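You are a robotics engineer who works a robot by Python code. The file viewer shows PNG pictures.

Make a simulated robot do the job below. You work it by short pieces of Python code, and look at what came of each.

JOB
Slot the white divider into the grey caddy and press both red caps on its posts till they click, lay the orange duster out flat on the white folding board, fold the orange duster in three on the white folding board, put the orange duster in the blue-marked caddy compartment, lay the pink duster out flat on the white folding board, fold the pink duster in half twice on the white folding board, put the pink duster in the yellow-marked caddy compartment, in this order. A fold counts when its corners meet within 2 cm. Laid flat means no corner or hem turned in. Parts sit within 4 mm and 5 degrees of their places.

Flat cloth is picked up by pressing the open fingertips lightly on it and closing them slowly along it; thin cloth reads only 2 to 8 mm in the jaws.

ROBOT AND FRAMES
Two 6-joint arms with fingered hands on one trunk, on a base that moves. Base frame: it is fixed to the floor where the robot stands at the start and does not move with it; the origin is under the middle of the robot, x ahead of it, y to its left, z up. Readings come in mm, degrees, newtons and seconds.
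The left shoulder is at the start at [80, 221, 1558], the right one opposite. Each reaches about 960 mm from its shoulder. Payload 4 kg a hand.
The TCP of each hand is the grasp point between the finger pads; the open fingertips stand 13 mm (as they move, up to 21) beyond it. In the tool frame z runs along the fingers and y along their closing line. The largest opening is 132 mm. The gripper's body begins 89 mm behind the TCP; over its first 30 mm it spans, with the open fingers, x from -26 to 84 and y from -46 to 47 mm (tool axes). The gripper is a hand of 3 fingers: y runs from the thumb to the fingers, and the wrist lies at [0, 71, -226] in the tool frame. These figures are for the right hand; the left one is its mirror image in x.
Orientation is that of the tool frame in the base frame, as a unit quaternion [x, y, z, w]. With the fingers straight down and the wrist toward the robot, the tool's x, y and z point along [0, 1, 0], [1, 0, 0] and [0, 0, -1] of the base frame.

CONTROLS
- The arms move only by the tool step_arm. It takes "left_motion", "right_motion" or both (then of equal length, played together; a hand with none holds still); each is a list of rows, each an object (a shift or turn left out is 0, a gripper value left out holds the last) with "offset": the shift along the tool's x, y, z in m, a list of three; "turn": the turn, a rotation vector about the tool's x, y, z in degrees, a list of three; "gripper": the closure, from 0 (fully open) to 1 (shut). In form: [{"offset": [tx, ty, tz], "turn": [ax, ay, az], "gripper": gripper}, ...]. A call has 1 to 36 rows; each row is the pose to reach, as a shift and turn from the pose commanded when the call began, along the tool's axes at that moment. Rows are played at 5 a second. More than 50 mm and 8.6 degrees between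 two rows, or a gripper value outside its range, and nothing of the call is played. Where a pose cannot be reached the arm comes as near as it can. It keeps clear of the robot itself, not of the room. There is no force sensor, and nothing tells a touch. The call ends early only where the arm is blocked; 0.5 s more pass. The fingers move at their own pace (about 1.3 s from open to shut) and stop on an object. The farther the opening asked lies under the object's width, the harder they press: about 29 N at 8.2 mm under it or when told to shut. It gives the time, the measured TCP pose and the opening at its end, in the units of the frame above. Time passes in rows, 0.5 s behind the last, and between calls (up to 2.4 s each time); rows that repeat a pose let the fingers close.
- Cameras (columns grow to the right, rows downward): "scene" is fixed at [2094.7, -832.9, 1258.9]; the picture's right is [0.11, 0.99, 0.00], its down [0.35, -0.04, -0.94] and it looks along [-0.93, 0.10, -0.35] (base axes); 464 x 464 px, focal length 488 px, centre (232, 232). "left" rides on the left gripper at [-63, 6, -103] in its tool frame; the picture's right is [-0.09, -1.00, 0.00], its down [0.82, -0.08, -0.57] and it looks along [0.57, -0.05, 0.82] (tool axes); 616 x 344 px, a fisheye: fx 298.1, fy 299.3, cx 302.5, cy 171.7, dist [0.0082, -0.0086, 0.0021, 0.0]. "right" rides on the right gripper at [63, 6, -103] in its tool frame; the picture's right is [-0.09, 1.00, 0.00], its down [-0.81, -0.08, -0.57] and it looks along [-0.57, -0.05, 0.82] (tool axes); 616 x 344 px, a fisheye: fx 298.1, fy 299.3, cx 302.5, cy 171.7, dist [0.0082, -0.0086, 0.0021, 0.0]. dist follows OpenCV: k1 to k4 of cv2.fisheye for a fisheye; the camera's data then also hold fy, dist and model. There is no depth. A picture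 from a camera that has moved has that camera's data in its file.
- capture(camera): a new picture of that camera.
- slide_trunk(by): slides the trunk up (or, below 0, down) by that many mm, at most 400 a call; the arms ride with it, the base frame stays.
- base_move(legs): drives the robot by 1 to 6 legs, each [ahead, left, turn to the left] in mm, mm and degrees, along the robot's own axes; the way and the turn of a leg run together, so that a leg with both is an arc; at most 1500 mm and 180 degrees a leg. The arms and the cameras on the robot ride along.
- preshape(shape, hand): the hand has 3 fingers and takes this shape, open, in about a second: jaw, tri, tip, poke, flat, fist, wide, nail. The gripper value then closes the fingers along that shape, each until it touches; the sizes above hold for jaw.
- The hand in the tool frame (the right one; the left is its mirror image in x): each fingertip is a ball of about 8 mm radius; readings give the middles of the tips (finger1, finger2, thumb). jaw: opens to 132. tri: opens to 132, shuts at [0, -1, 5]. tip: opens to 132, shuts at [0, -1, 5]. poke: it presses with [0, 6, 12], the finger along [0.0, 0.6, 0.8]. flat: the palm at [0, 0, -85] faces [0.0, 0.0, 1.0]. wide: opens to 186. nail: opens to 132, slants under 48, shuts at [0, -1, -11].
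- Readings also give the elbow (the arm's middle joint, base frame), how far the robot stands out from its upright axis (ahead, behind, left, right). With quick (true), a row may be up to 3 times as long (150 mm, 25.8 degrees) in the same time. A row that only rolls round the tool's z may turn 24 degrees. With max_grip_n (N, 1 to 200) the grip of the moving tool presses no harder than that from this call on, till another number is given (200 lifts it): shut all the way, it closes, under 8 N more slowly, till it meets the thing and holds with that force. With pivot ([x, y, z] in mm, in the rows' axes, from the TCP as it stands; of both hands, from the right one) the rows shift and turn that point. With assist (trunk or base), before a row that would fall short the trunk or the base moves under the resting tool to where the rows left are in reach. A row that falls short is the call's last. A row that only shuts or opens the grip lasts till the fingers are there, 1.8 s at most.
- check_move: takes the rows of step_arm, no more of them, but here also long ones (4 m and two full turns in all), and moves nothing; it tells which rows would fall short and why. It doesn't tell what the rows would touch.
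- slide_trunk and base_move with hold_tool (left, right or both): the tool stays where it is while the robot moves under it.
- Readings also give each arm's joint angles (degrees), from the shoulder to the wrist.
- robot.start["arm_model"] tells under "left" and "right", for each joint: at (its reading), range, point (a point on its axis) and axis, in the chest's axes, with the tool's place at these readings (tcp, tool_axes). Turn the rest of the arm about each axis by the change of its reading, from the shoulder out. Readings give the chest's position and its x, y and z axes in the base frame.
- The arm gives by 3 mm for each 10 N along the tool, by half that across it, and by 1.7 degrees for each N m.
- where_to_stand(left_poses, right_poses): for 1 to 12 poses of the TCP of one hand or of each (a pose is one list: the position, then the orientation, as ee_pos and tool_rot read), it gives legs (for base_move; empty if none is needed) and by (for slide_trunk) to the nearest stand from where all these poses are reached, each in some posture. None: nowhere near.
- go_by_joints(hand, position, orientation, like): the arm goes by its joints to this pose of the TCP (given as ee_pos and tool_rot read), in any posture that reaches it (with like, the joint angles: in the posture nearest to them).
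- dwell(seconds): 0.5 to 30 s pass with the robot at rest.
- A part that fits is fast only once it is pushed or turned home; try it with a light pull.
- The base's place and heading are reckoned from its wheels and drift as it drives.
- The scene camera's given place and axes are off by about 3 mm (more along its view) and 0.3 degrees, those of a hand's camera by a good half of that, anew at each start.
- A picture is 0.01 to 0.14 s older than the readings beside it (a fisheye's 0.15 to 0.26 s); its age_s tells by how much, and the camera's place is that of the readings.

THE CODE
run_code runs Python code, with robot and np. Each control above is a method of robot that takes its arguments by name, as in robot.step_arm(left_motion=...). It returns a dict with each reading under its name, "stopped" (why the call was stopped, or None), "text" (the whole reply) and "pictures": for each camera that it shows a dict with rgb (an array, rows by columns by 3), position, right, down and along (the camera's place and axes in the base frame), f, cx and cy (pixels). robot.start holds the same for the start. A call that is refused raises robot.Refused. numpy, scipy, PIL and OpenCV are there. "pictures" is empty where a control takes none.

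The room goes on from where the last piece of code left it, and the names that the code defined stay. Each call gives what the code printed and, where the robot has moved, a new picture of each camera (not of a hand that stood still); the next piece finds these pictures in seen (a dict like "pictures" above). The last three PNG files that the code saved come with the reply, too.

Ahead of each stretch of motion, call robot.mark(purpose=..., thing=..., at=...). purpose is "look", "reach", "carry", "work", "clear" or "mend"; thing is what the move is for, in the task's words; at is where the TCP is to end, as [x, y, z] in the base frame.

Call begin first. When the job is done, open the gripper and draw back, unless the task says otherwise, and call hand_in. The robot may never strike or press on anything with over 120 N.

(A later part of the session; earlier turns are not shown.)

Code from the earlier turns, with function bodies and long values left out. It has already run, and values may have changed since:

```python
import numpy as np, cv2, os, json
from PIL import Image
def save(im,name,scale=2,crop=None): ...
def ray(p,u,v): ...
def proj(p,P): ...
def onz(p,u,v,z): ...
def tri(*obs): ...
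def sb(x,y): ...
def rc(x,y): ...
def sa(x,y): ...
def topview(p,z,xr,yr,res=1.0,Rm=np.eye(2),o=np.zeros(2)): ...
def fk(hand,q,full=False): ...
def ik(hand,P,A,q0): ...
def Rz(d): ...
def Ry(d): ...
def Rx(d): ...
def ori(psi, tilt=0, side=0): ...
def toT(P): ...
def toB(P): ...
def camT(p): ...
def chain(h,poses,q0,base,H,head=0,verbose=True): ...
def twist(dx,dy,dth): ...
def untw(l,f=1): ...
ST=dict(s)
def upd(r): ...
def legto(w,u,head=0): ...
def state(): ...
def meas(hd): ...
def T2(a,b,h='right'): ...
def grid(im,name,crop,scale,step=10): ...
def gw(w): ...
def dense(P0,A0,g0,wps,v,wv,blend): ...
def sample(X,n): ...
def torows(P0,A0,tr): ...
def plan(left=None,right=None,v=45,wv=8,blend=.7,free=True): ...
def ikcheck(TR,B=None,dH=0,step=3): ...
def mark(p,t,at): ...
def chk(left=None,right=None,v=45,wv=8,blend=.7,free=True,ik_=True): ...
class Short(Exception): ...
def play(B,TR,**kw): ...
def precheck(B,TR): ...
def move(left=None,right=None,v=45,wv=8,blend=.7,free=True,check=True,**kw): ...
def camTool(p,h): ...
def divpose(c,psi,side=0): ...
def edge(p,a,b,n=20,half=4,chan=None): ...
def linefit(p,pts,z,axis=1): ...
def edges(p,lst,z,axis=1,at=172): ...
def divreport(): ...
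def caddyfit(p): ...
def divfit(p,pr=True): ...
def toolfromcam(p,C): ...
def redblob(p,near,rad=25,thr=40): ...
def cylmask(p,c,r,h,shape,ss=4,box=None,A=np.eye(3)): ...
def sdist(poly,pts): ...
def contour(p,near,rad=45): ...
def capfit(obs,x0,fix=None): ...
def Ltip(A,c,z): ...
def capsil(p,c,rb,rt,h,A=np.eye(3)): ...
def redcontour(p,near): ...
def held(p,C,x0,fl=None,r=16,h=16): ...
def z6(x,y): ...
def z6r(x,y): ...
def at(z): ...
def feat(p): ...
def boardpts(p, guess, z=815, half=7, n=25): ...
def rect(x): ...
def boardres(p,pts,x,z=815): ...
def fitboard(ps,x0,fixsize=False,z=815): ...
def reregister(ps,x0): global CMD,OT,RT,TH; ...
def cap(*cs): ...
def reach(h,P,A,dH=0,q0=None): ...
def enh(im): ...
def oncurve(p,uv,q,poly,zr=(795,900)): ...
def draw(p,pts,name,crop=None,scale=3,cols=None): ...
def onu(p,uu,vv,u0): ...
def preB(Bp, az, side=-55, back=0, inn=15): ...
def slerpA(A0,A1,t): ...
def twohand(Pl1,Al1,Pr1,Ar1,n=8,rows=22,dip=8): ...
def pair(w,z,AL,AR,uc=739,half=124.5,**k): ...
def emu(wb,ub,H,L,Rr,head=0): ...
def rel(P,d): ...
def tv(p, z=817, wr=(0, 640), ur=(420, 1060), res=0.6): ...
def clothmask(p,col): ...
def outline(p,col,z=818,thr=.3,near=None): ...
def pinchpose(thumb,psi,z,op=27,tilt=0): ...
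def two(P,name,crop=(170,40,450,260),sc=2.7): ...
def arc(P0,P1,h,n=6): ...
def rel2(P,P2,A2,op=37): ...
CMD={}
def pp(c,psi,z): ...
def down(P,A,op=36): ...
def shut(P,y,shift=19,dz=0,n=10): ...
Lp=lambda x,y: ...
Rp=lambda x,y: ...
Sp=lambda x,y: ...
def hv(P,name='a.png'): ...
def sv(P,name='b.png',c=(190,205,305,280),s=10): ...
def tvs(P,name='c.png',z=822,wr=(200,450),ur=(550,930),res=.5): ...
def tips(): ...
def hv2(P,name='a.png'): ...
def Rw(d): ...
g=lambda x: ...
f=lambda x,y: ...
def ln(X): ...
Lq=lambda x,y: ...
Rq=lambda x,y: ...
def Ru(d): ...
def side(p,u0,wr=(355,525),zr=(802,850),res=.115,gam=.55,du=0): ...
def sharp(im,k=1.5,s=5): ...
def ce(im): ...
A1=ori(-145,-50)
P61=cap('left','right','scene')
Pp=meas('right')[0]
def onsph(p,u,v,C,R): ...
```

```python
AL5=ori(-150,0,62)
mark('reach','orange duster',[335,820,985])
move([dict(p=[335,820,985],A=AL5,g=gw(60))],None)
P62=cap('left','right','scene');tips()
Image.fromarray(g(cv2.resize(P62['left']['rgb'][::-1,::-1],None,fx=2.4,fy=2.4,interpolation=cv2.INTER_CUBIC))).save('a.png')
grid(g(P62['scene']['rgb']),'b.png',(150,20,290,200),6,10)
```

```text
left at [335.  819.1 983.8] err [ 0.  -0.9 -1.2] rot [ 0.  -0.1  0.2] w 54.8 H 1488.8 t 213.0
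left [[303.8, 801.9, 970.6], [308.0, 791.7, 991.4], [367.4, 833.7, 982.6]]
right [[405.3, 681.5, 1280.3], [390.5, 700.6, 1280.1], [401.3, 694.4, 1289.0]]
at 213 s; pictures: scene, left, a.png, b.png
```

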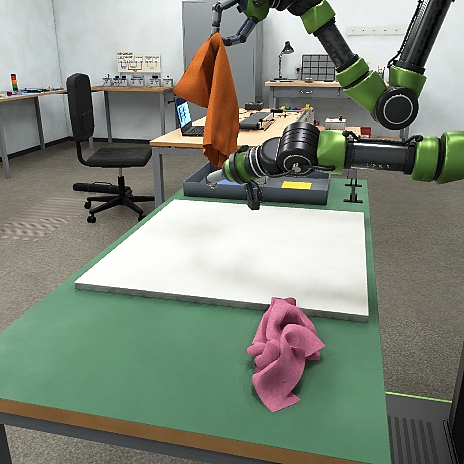

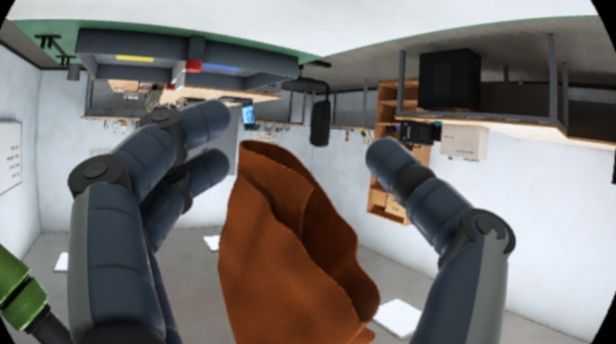

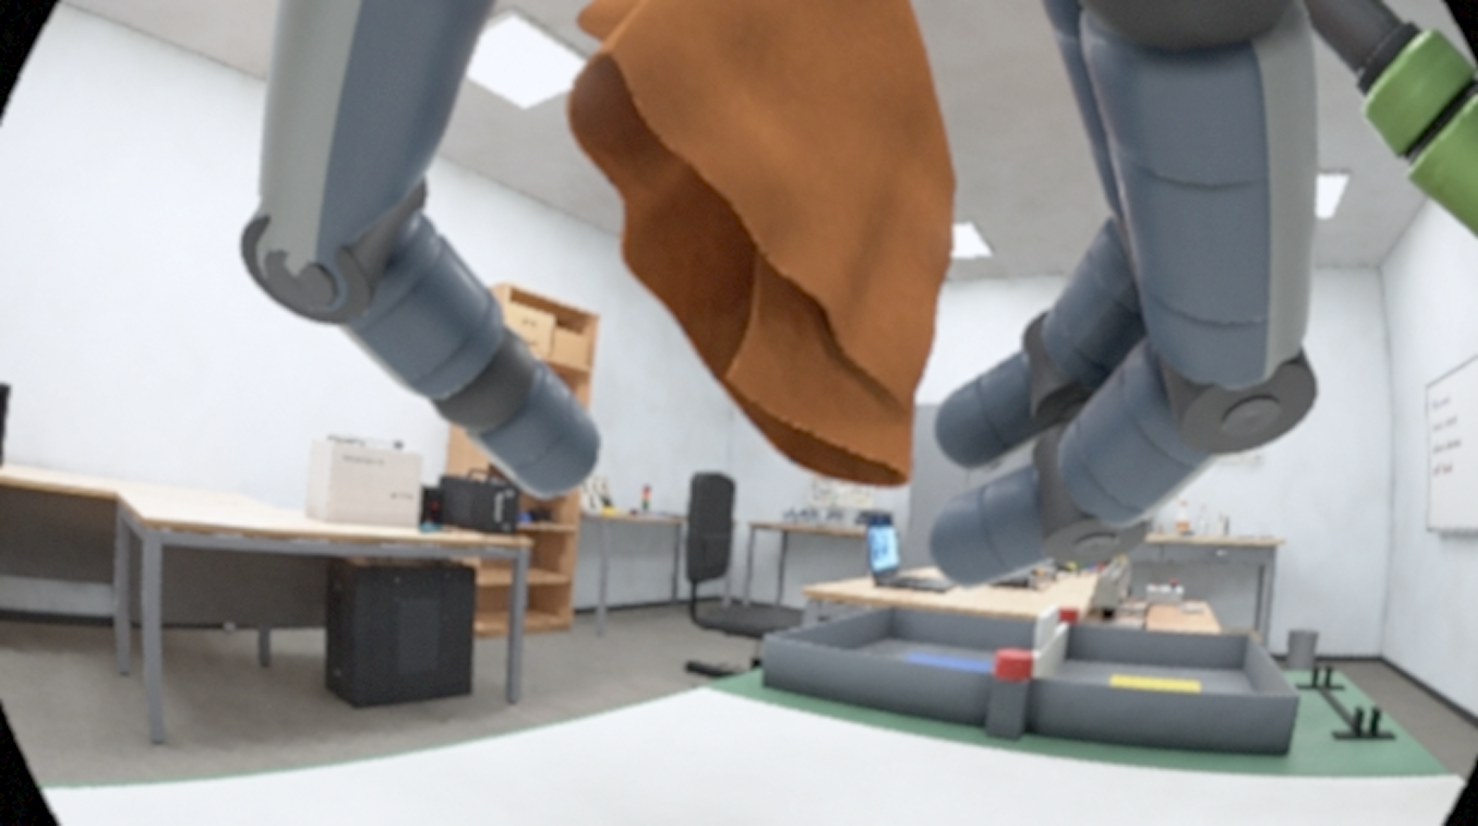

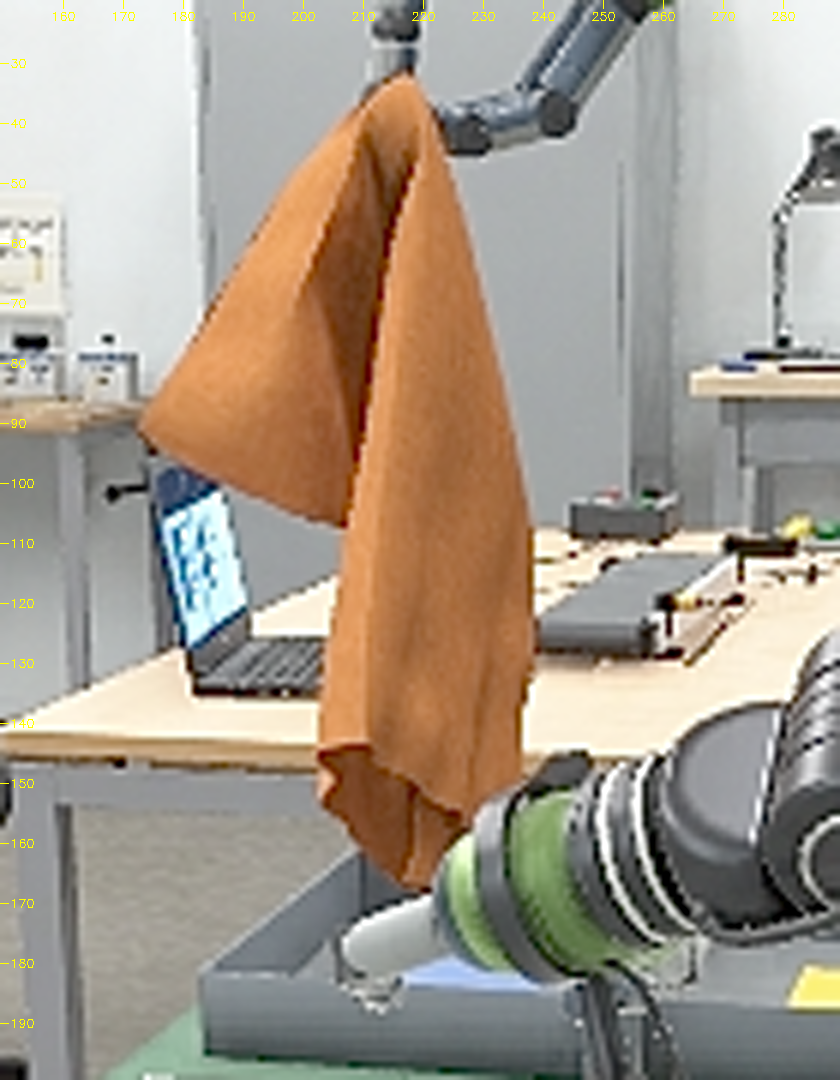

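```python
P0,A0=CMD['right']
mark('mend','orange duster',P0)
e=np.array([.87,.5,0])
seq=[(-35,-60),(45,0),(-45,-90),(45,0),(-40,-90),(0,0),(0,0)]
tr=[(P0+e*a+[0,0,z],A0,1.) for a,z in seq]
rows=torows(P0,A0,tr)
print(robot.check_move(right_motion=rows)['text'][:200])
r=upd(robot.step_arm(right_motion=rows,quick=True)); print(r['stopped'],ST['right_width'])
robot.dwell(seconds=1)
P63=cap('left','right','scene')
Image.fromarray(g(cv2.resize(P63['left']['rgb'][::-1,::-1],None,fx=2.4,fy=2.4,interpolation=cv2.INTER_CUBIC))).save('a.png')
grid(g(P63['scene']['rgb']),'b.png',(150,20,290,230),5,10)
```

```text
every row is in reach
right fingertips at the last pose, as now bent (base frame): [[873.0, -747.0, 1280.0], [896.0, -741.0, 1278.0], [885.0, -749.0, 1288.0]]
None 7.8
at 217 s; pictures: scene, a.png, b.png
```

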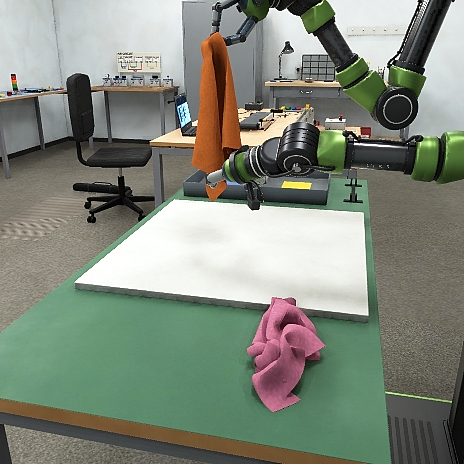

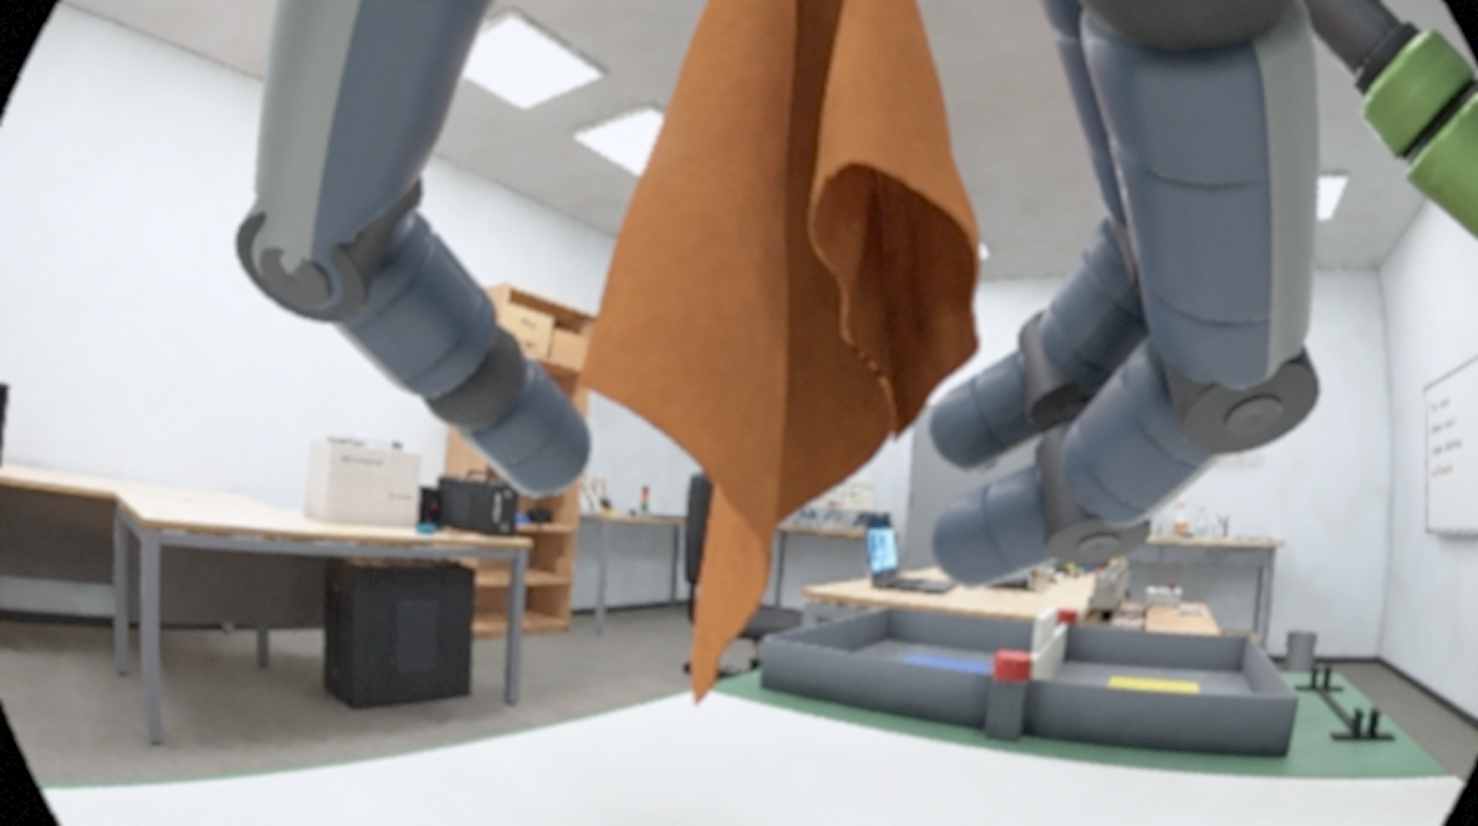

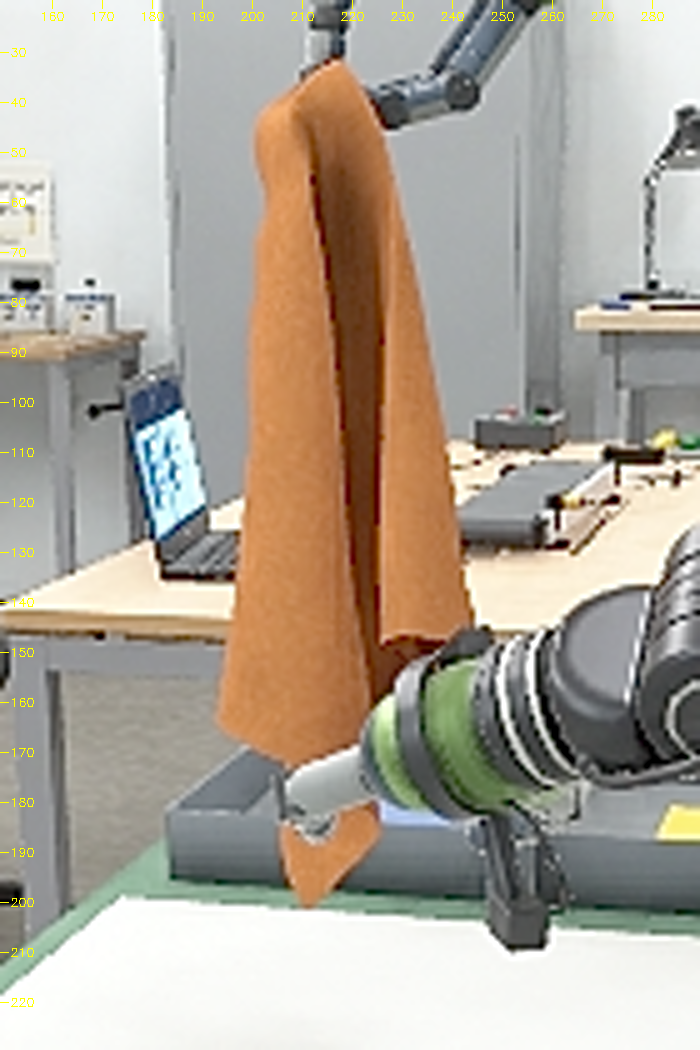

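```python
P63=cap('left','right','scene')
Lf=lambda x,y:(615-((x+.5)/2.4-.5),343-((y+.5)/2.4-.5))
Image.fromarray(g(cv2.resize(P63['left']['rgb'][::-1,::-1],None,fx=2.4,fy=2.4,interpolation=cv2.INTER_CUBIC))).save('a.png')
grid(g(P63['scene']['rgb']),'b.png',(185,150,245,210),16,5)
print(tri((P63['scene'],211,200.5),(P63['left'],*Lf(698,703))),tri((P63['scene'],193,163),(P63['left'],*Lf(582,385))),tri((P63['scene'],225.5,185),(P63['left'],*Lf(768,590))),tri((P63['scene'],206,188),(P63['left'],*Lf(700,600))))
print(P63['left']['position'])
```

```text
(array([406. , 728.5, 908.2]), [1.5, 1.5]) (array([ 440.1,  759.9, 1008.3]), [0.6, 0.6]) (array([362.8, 759.4, 956.4]), [3.7, 3.7]) (array([423.7, 708.5, 936.6]), [1.4, 1.4])
[270.2 919.2 976. ]
at 220 s; pictures: a.png, b.png
```

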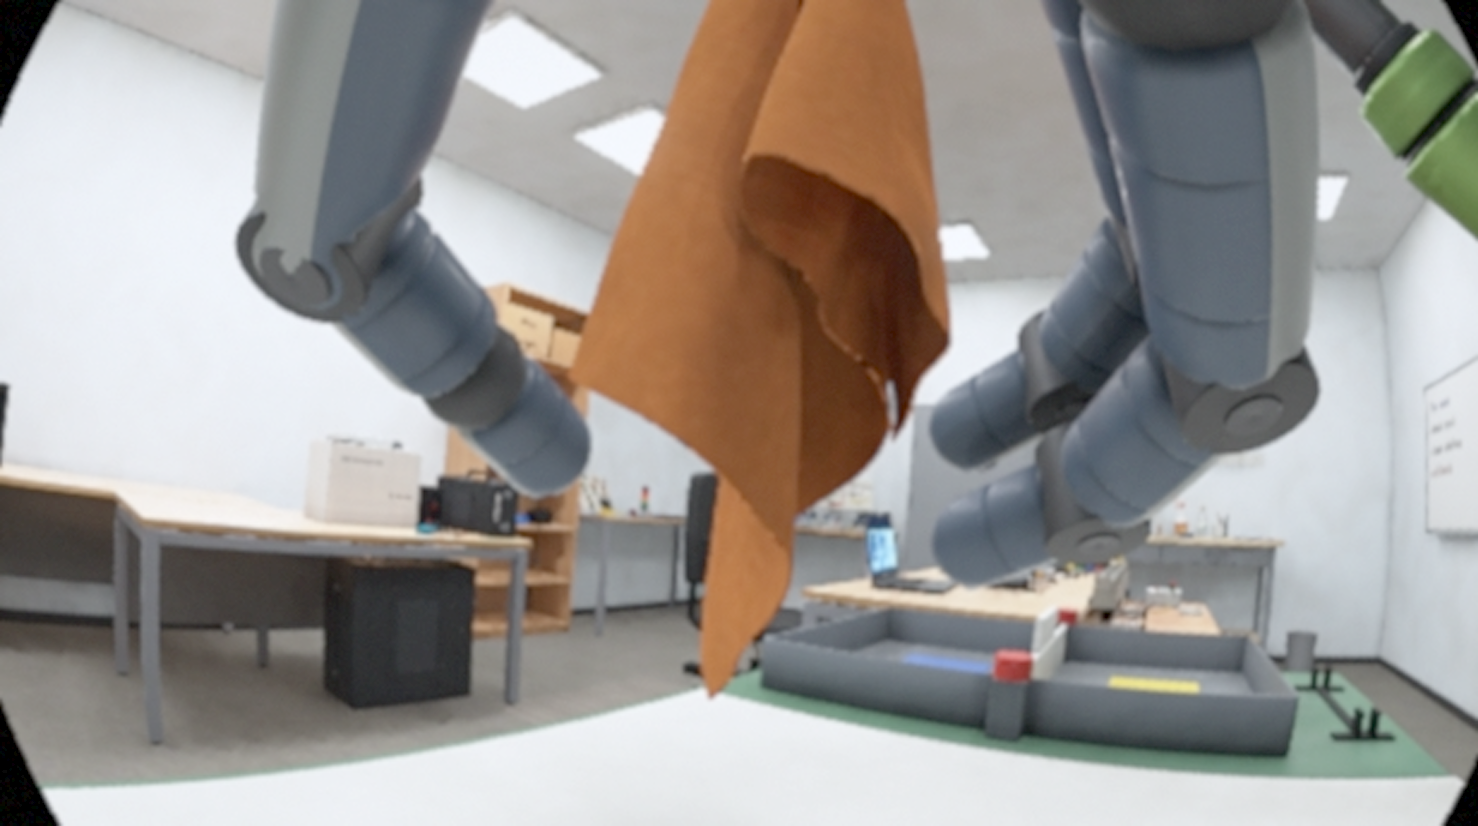

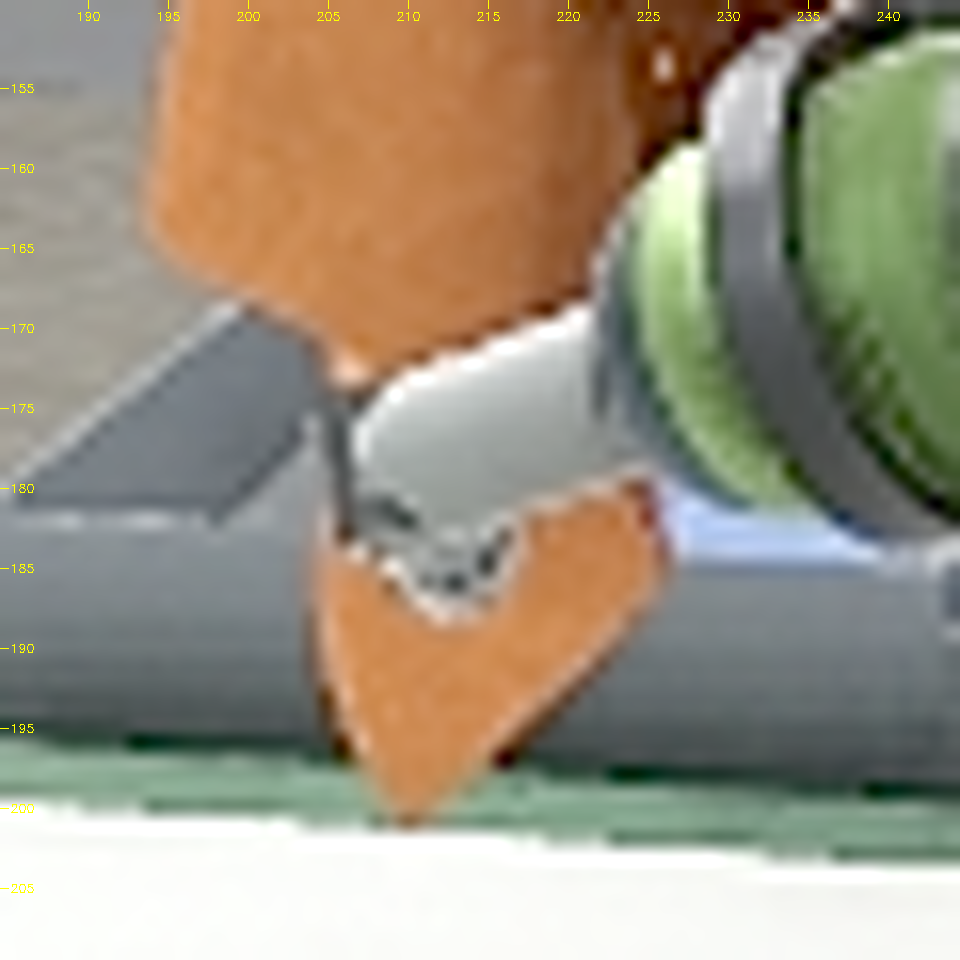

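```python
AL6=ori(-128,0,70); G=np.array([408,722,928.])
print(AL6[:,2],reach('left',G-75*AL6[:,2],AL6),reach('left',G,AL6))
mark('reach','orange duster',G)
move([dict(p=G-80*AL6[:,2]+[0,0,-15],A=AL6,g=gw(50))],None,wv=4)
P64=cap('left','right','scene');tips()
Image.fromarray(g(cv2.resize(P64['left']['rgb'][::-1,::-1],None,fx=2.4,fy=2.4,interpolation=cv2.INTER_CUBIC))).save('a.png')
grid(g(P64['scene']['rgb']),'b.png',(185,150,245,210),16,5)
```

```text
[ 0.7 -0.6 -0.3] ([-22.0, -15.0, 0.0, 90.0, 77.0, 24.0, -172.0], 28.8) ([-26.0, -3.0, 0.0, 75.0, 79.0, 28.0, -172.0], 22.8)
  left at [348.2 767.8 940.5] err [-0.6 -0.5  0.1] rot [ 0.5 -0.2 -0.2] w 50.6 H 1487.4 t 222.1
left [[328.4, 741.8, 927.4], [334.3, 736.1, 949.3], [372.0, 792.6, 940.3]]
right [[406.2, 683.3, 1280.7], [392.6, 702.2, 1278.6], [403.5, 695.4, 1290.9]]
at 222 s; pictures: scene, left, a.png, b.png
```

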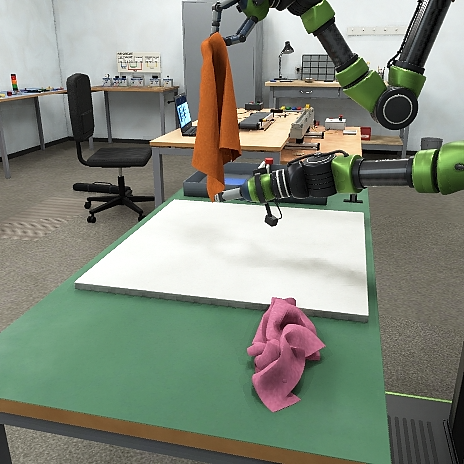

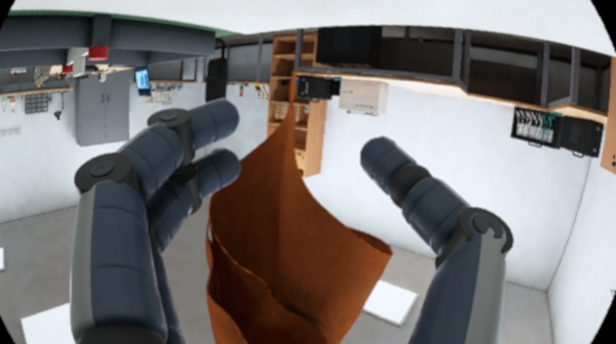

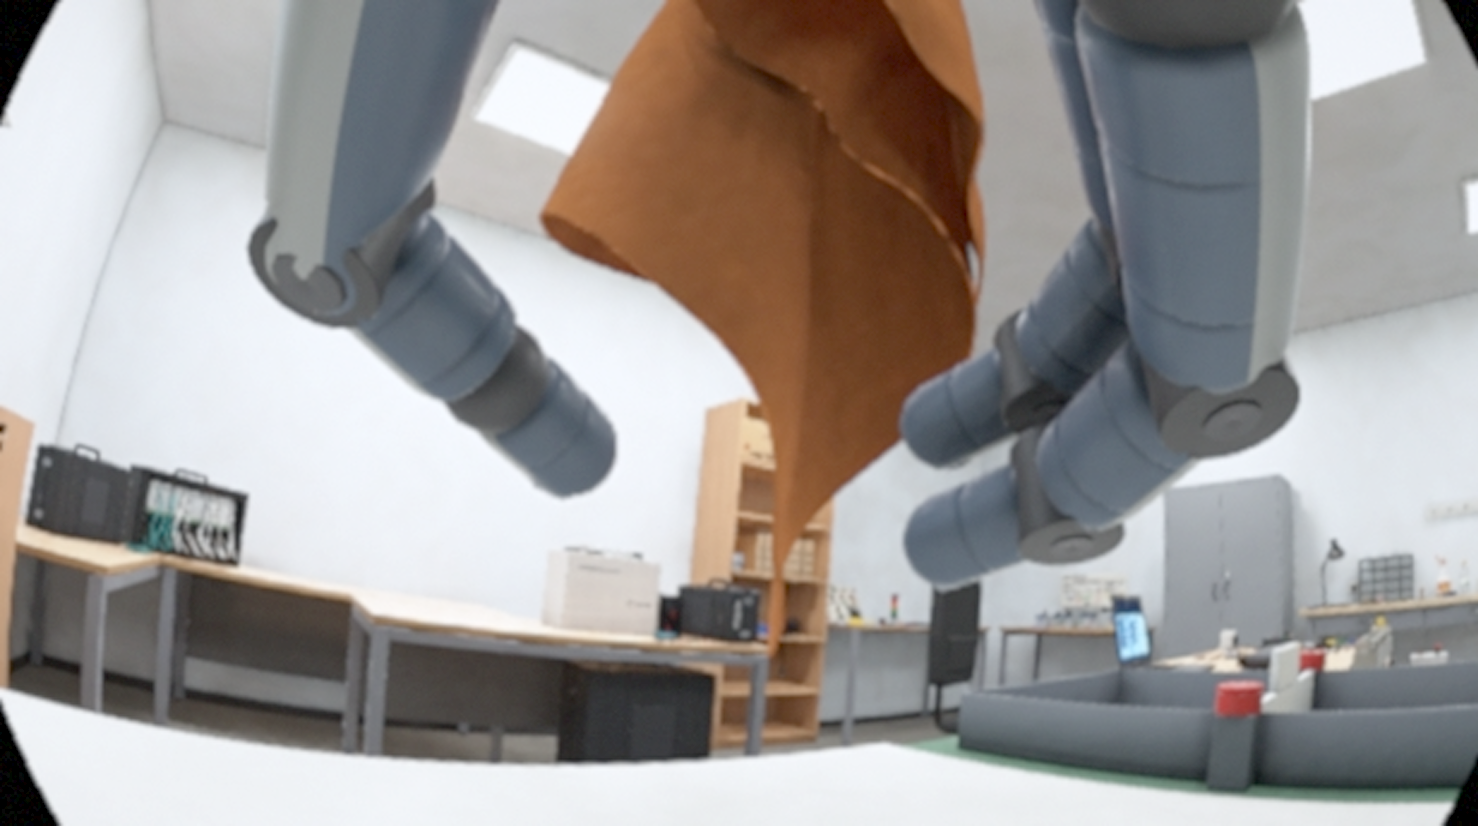

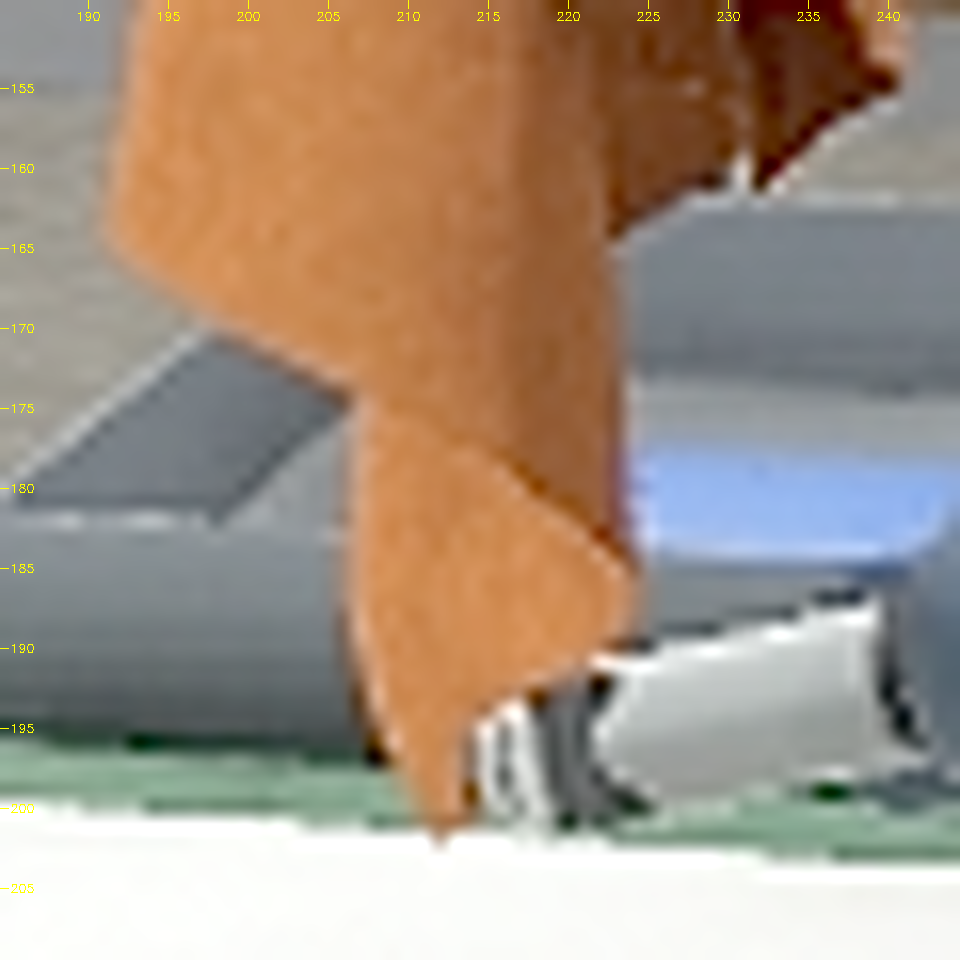

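```python
T0,e=tri((P64['scene'],212,202),(P64['left'],*Lf(775,655)));print(T0,e,ST['left_joint angles'])
hz=AL6[:,2]*[1,1,0];hz/=np.linalg.norm(hz)
G=T0+[0,0,23]-8*hz; print(G)
mark('reach','orange duster',G)
move([dict(p=G-25*AL6[:,2],g=gw(40),n=3),dict(p=G,g=gw(30),n=2.5),dict(g=1,n=4)],None,blend=.4)
P65=cap('left','right','scene');tips()
Image.fromarray(g(cv2.resize(P65['left']['rgb'][::-1,::-1],None,fx=2.4,fy=2.4,interpolation=cv2.INTER_CUBIC))).save('a.png')
```

```text
[408.3 711.1 901. ] [0.5, 0.5] [-24.6, -15.7, 0.0, 95.5, -77.2, -27.8, -20.1]
[402. 716. 924.]
  left at [401.8 715.5 923.3] err [-0.2 -0.5 -0.7] rot [-0.2  0.1  0. ] w 9.7 H 1487.4 t 225.6
left [[395.9, 709.1, 911.1], [401.7, 705.5, 933.7], [406.8, 720.6, 923.1]]
right [[405.3, 682.3, 1280.9], [391.7, 701.2, 1278.8], [402.5, 694.3, 1291.1]]
at 226 s; pictures: scene, left, a.png
```

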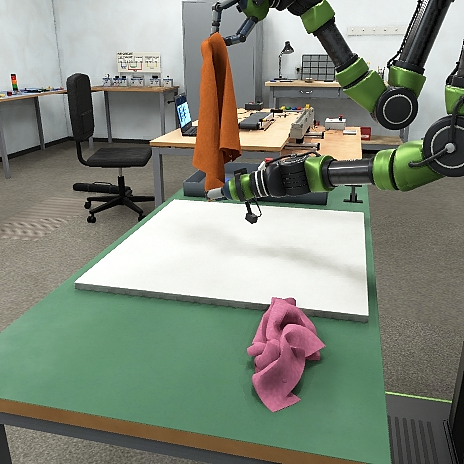

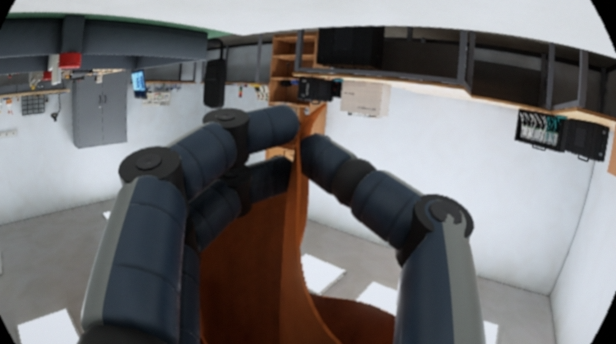

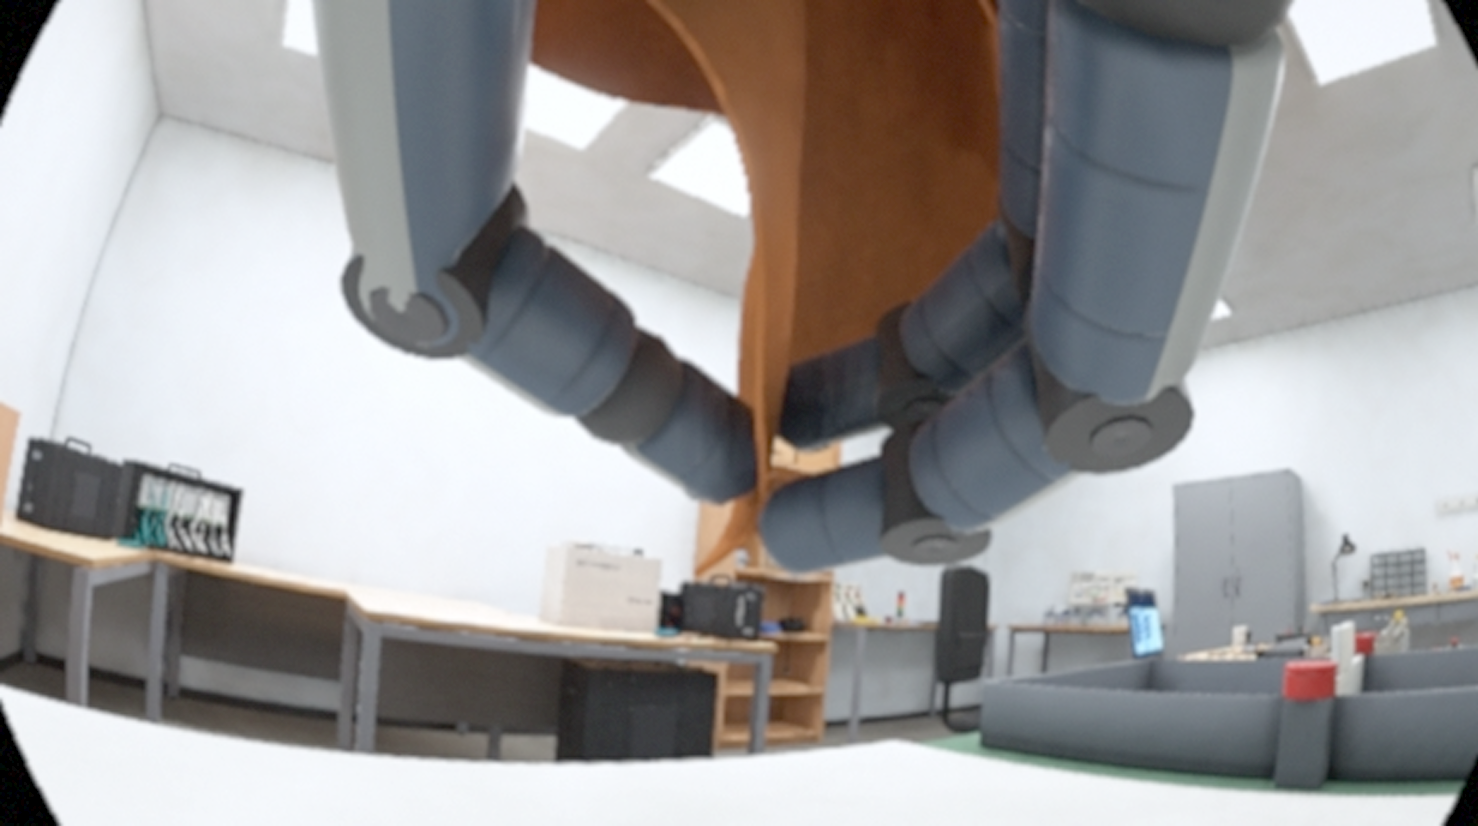

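```python
for h in('left','right'): print([j['range'] for j in robot.start['arm_model'][h]['joints']] if 'joints' in robot.start['arm_model'][h] else robot.start['arm_model'][h].keys())
for P,A in[([520,860,1275],ori(-170)),([450,860,1335],ori(-150,-30)),([450,860,1335],ori(-120,-30)),([450,860,1335],ori(-90,0,30)),([450,860,1335],ori(-165,-30))]:
    print(P,reach('left',P,A),reach('left',P,A,95))
print(reach('right',[520,617,1275],ori(-150)),reach('right',[520,617,1275],ori(-150),95))
print(reach('right',[464,824,1090],ori(-136,0,-55)),reach('right',[464,824,1090],ori(-136,0,-55),95))
```

```text
dict_keys(['at', 'range', 'point', 'axis', 'slides', 'tcp', 'tool_axes'])
dict_keys(['at', 'range', 'point', 'axis', 'slides', 'tcp', 'tool_axes'])
[520, 860, 1275] ([-11.0, 49.0, 0.0, 88.0, -13.0, -99.0, -166.0], 0.0) ([-11.0, 41.0, 0.0, 87.0, -13.0, -89.0, -164.0], 0.0)
[450, 860, 1335] ([-24.0, 36.0, 0.0, 116.0, -49.0, -93.0, -158.0], 0.0) ([-24.0, 25.0, 0.0, 114.0, -50.0, -84.0, -148.0], 0.0)
[450, 860, 1335] ([-28.0, 45.0, 0.0, 98.0, -75.0, -104.0, -141.0], 0.0) ([-28.0, 35.0, 0.0, 96.0, -73.0, -101.0, -130.0], 0.0)
[450, 860, 1335] ([-22.0, 40.0, 0.0, 112.0, -61.0, -115.0, -106.0], 25.9) ([-20.0, 32.0, 0.0, 110.0, -55.0, -115.0, -95.0], 2.9)
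[450, 860, 1335] ([-20.0, 34.0, 0.0, 122.0, -32.0, -90.0, -167.0], 0.0) ([-20.0, 22.0, 0.0, 121.0, -33.0, -78.0, -159.0], 0.0)
([-7.0, 50.0, 0.0, 88.0, 15.0, -100.0, 165.0], 0.0) ([-7.0, 41.0, 0.0, 86.0, 15.0, -90.0, 162.0], 0.0)
([-11.0, 54.0, 0.0, 29.0, 65.0, -75.0, 155.0], 0.0) ([-11.0, 55.0, 0.0, 12.0, 70.0, -64.0, 139.0], 21.4)
at 226 s; pictures: none, as the robot has not moved
```

```python
AL7=ori(-150,-25); AR7=ori(-140,0,-50)
mark('mend','orange duster',[410,880,1320])
L=[dict(p=[400,800,1000],A=slerpA(AL6,AL7,.3),n=4),dict(p=[405,860,1140],A=slerpA(AL6,AL7,.65),n=4),dict(p=[410,880,1280],A=AL7,n=4),dict(p=[410,880,1325],n=4),dict(n=2)]
Rr=[dict(p=[400,610,1230],n=4),dict(p=[400,590,1120],A=slerpA(A1,AR7,.4),n=4),dict(p=[410,680,1030],A=slerpA(A1,AR7,.8),n=4),dict(p=[425,670,1040],g=gw(55),n=3),dict(p=[450,630,1080],A=AR7,n=3)]
move(L,Rr,free=False)
robot.dwell(seconds=1.5)
P66=cap('left','right','scene');tips()
grid(g(P66['scene']['rgb']),'b.png',(130,0,290,260),4.5,10)
Image.fromarray(g(cv2.resize(P66['right']['rgb'][::-1,::-1],None,fx=2.4,fy=2.4,interpolation=cv2.INTER_CUBIC))).save('a.png')
```

```text
left at [ 412.6  883.2 1324.3] err [ 2.6  3.2 -0.7] rot [-0.3  0.3  0.1] w 9.1 H 1488.6 t 231.6
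  right at [ 450.7  630.5 1081.3] err [0.7 0.5 1.3] rot [ 0.1  0.1 -0.3] w 54.0 H 1488.6 t 231.6
left [[401.2, 890.1, 1317.5], [413.9, 870.1, 1318.0], [417.8, 886.8, 1325.8]]
right [[426.8, 604.7, 1068.9], [415.5, 617.5, 1088.1], [476.2, 656.1, 1079.3]]
at 234 s; pictures: scene, right, left, b.png, a.png
```

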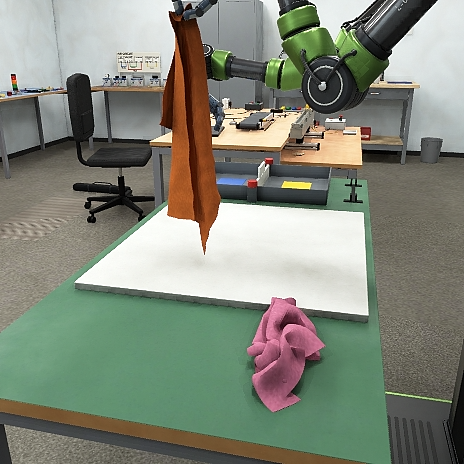

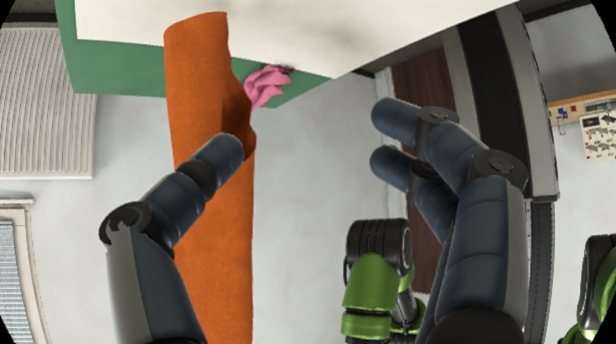

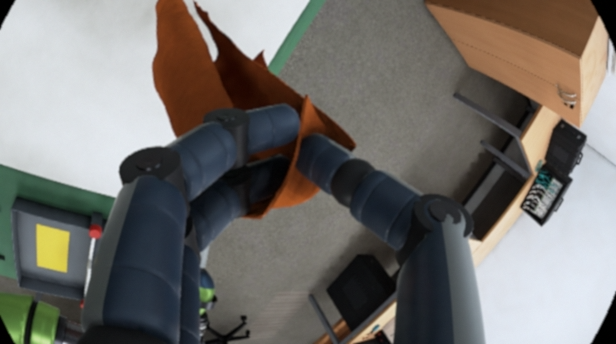

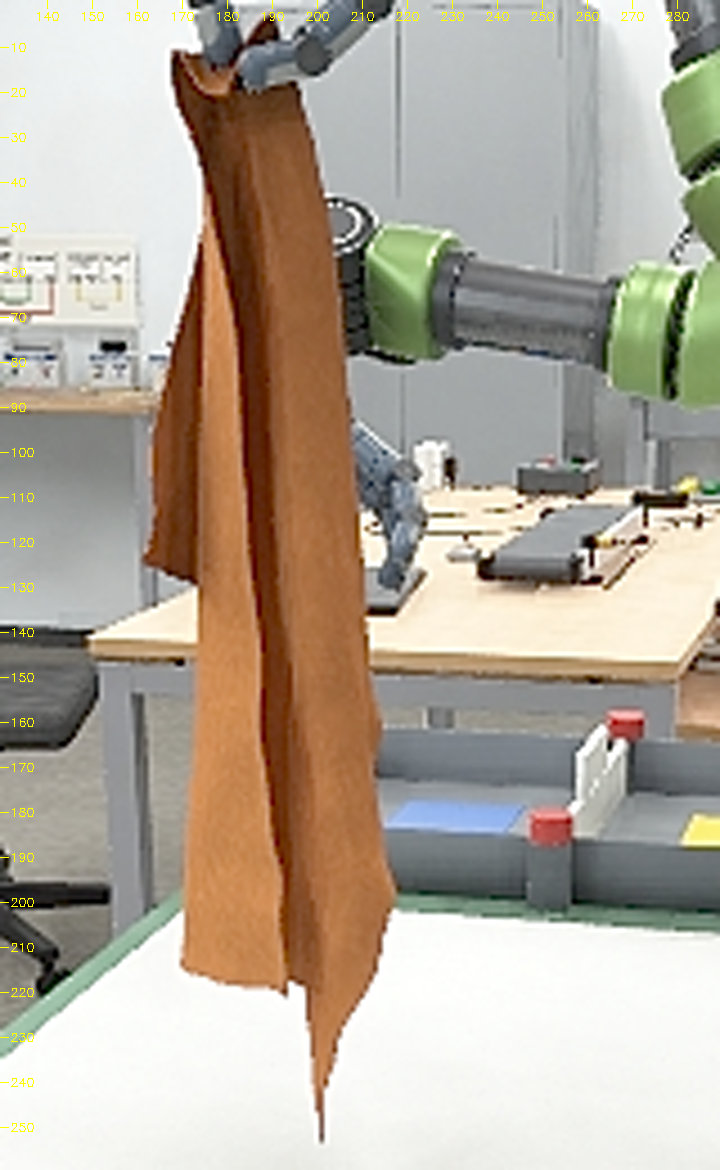

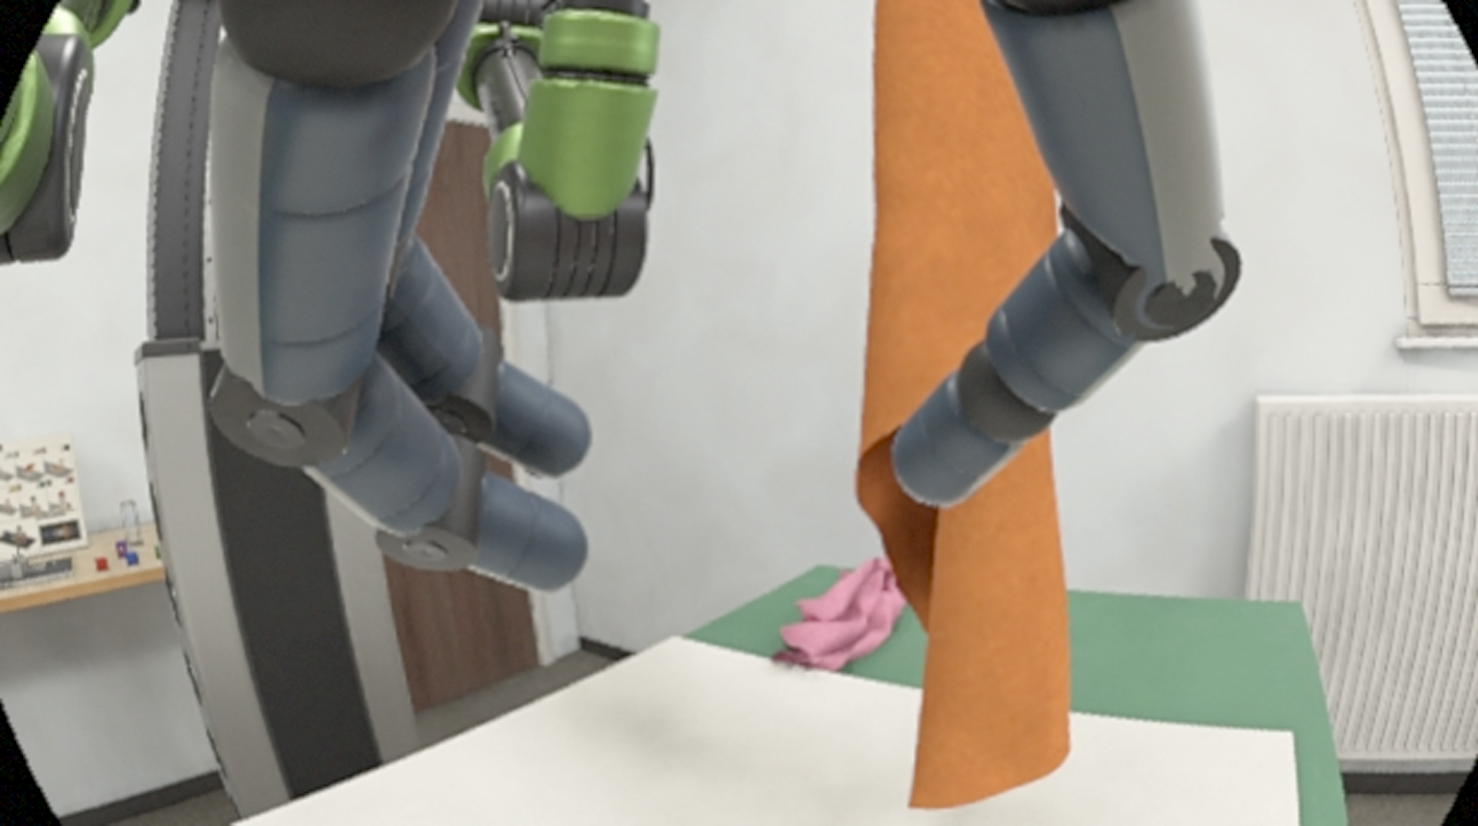

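```python
P66=cap('left','right','scene')
grid(g(P66['scene']['rgb']),'b.png',(145,0,225,150),7,10)
grid(g(P66['left']['rgb']),'a.png',(140,0,380,230),5,20)
grid(g(P66['right']['rgb']),'c.png',(140,60,290,260),5,20)
```

```text
at 236 s; pictures: b.png, a.png, c.png
```

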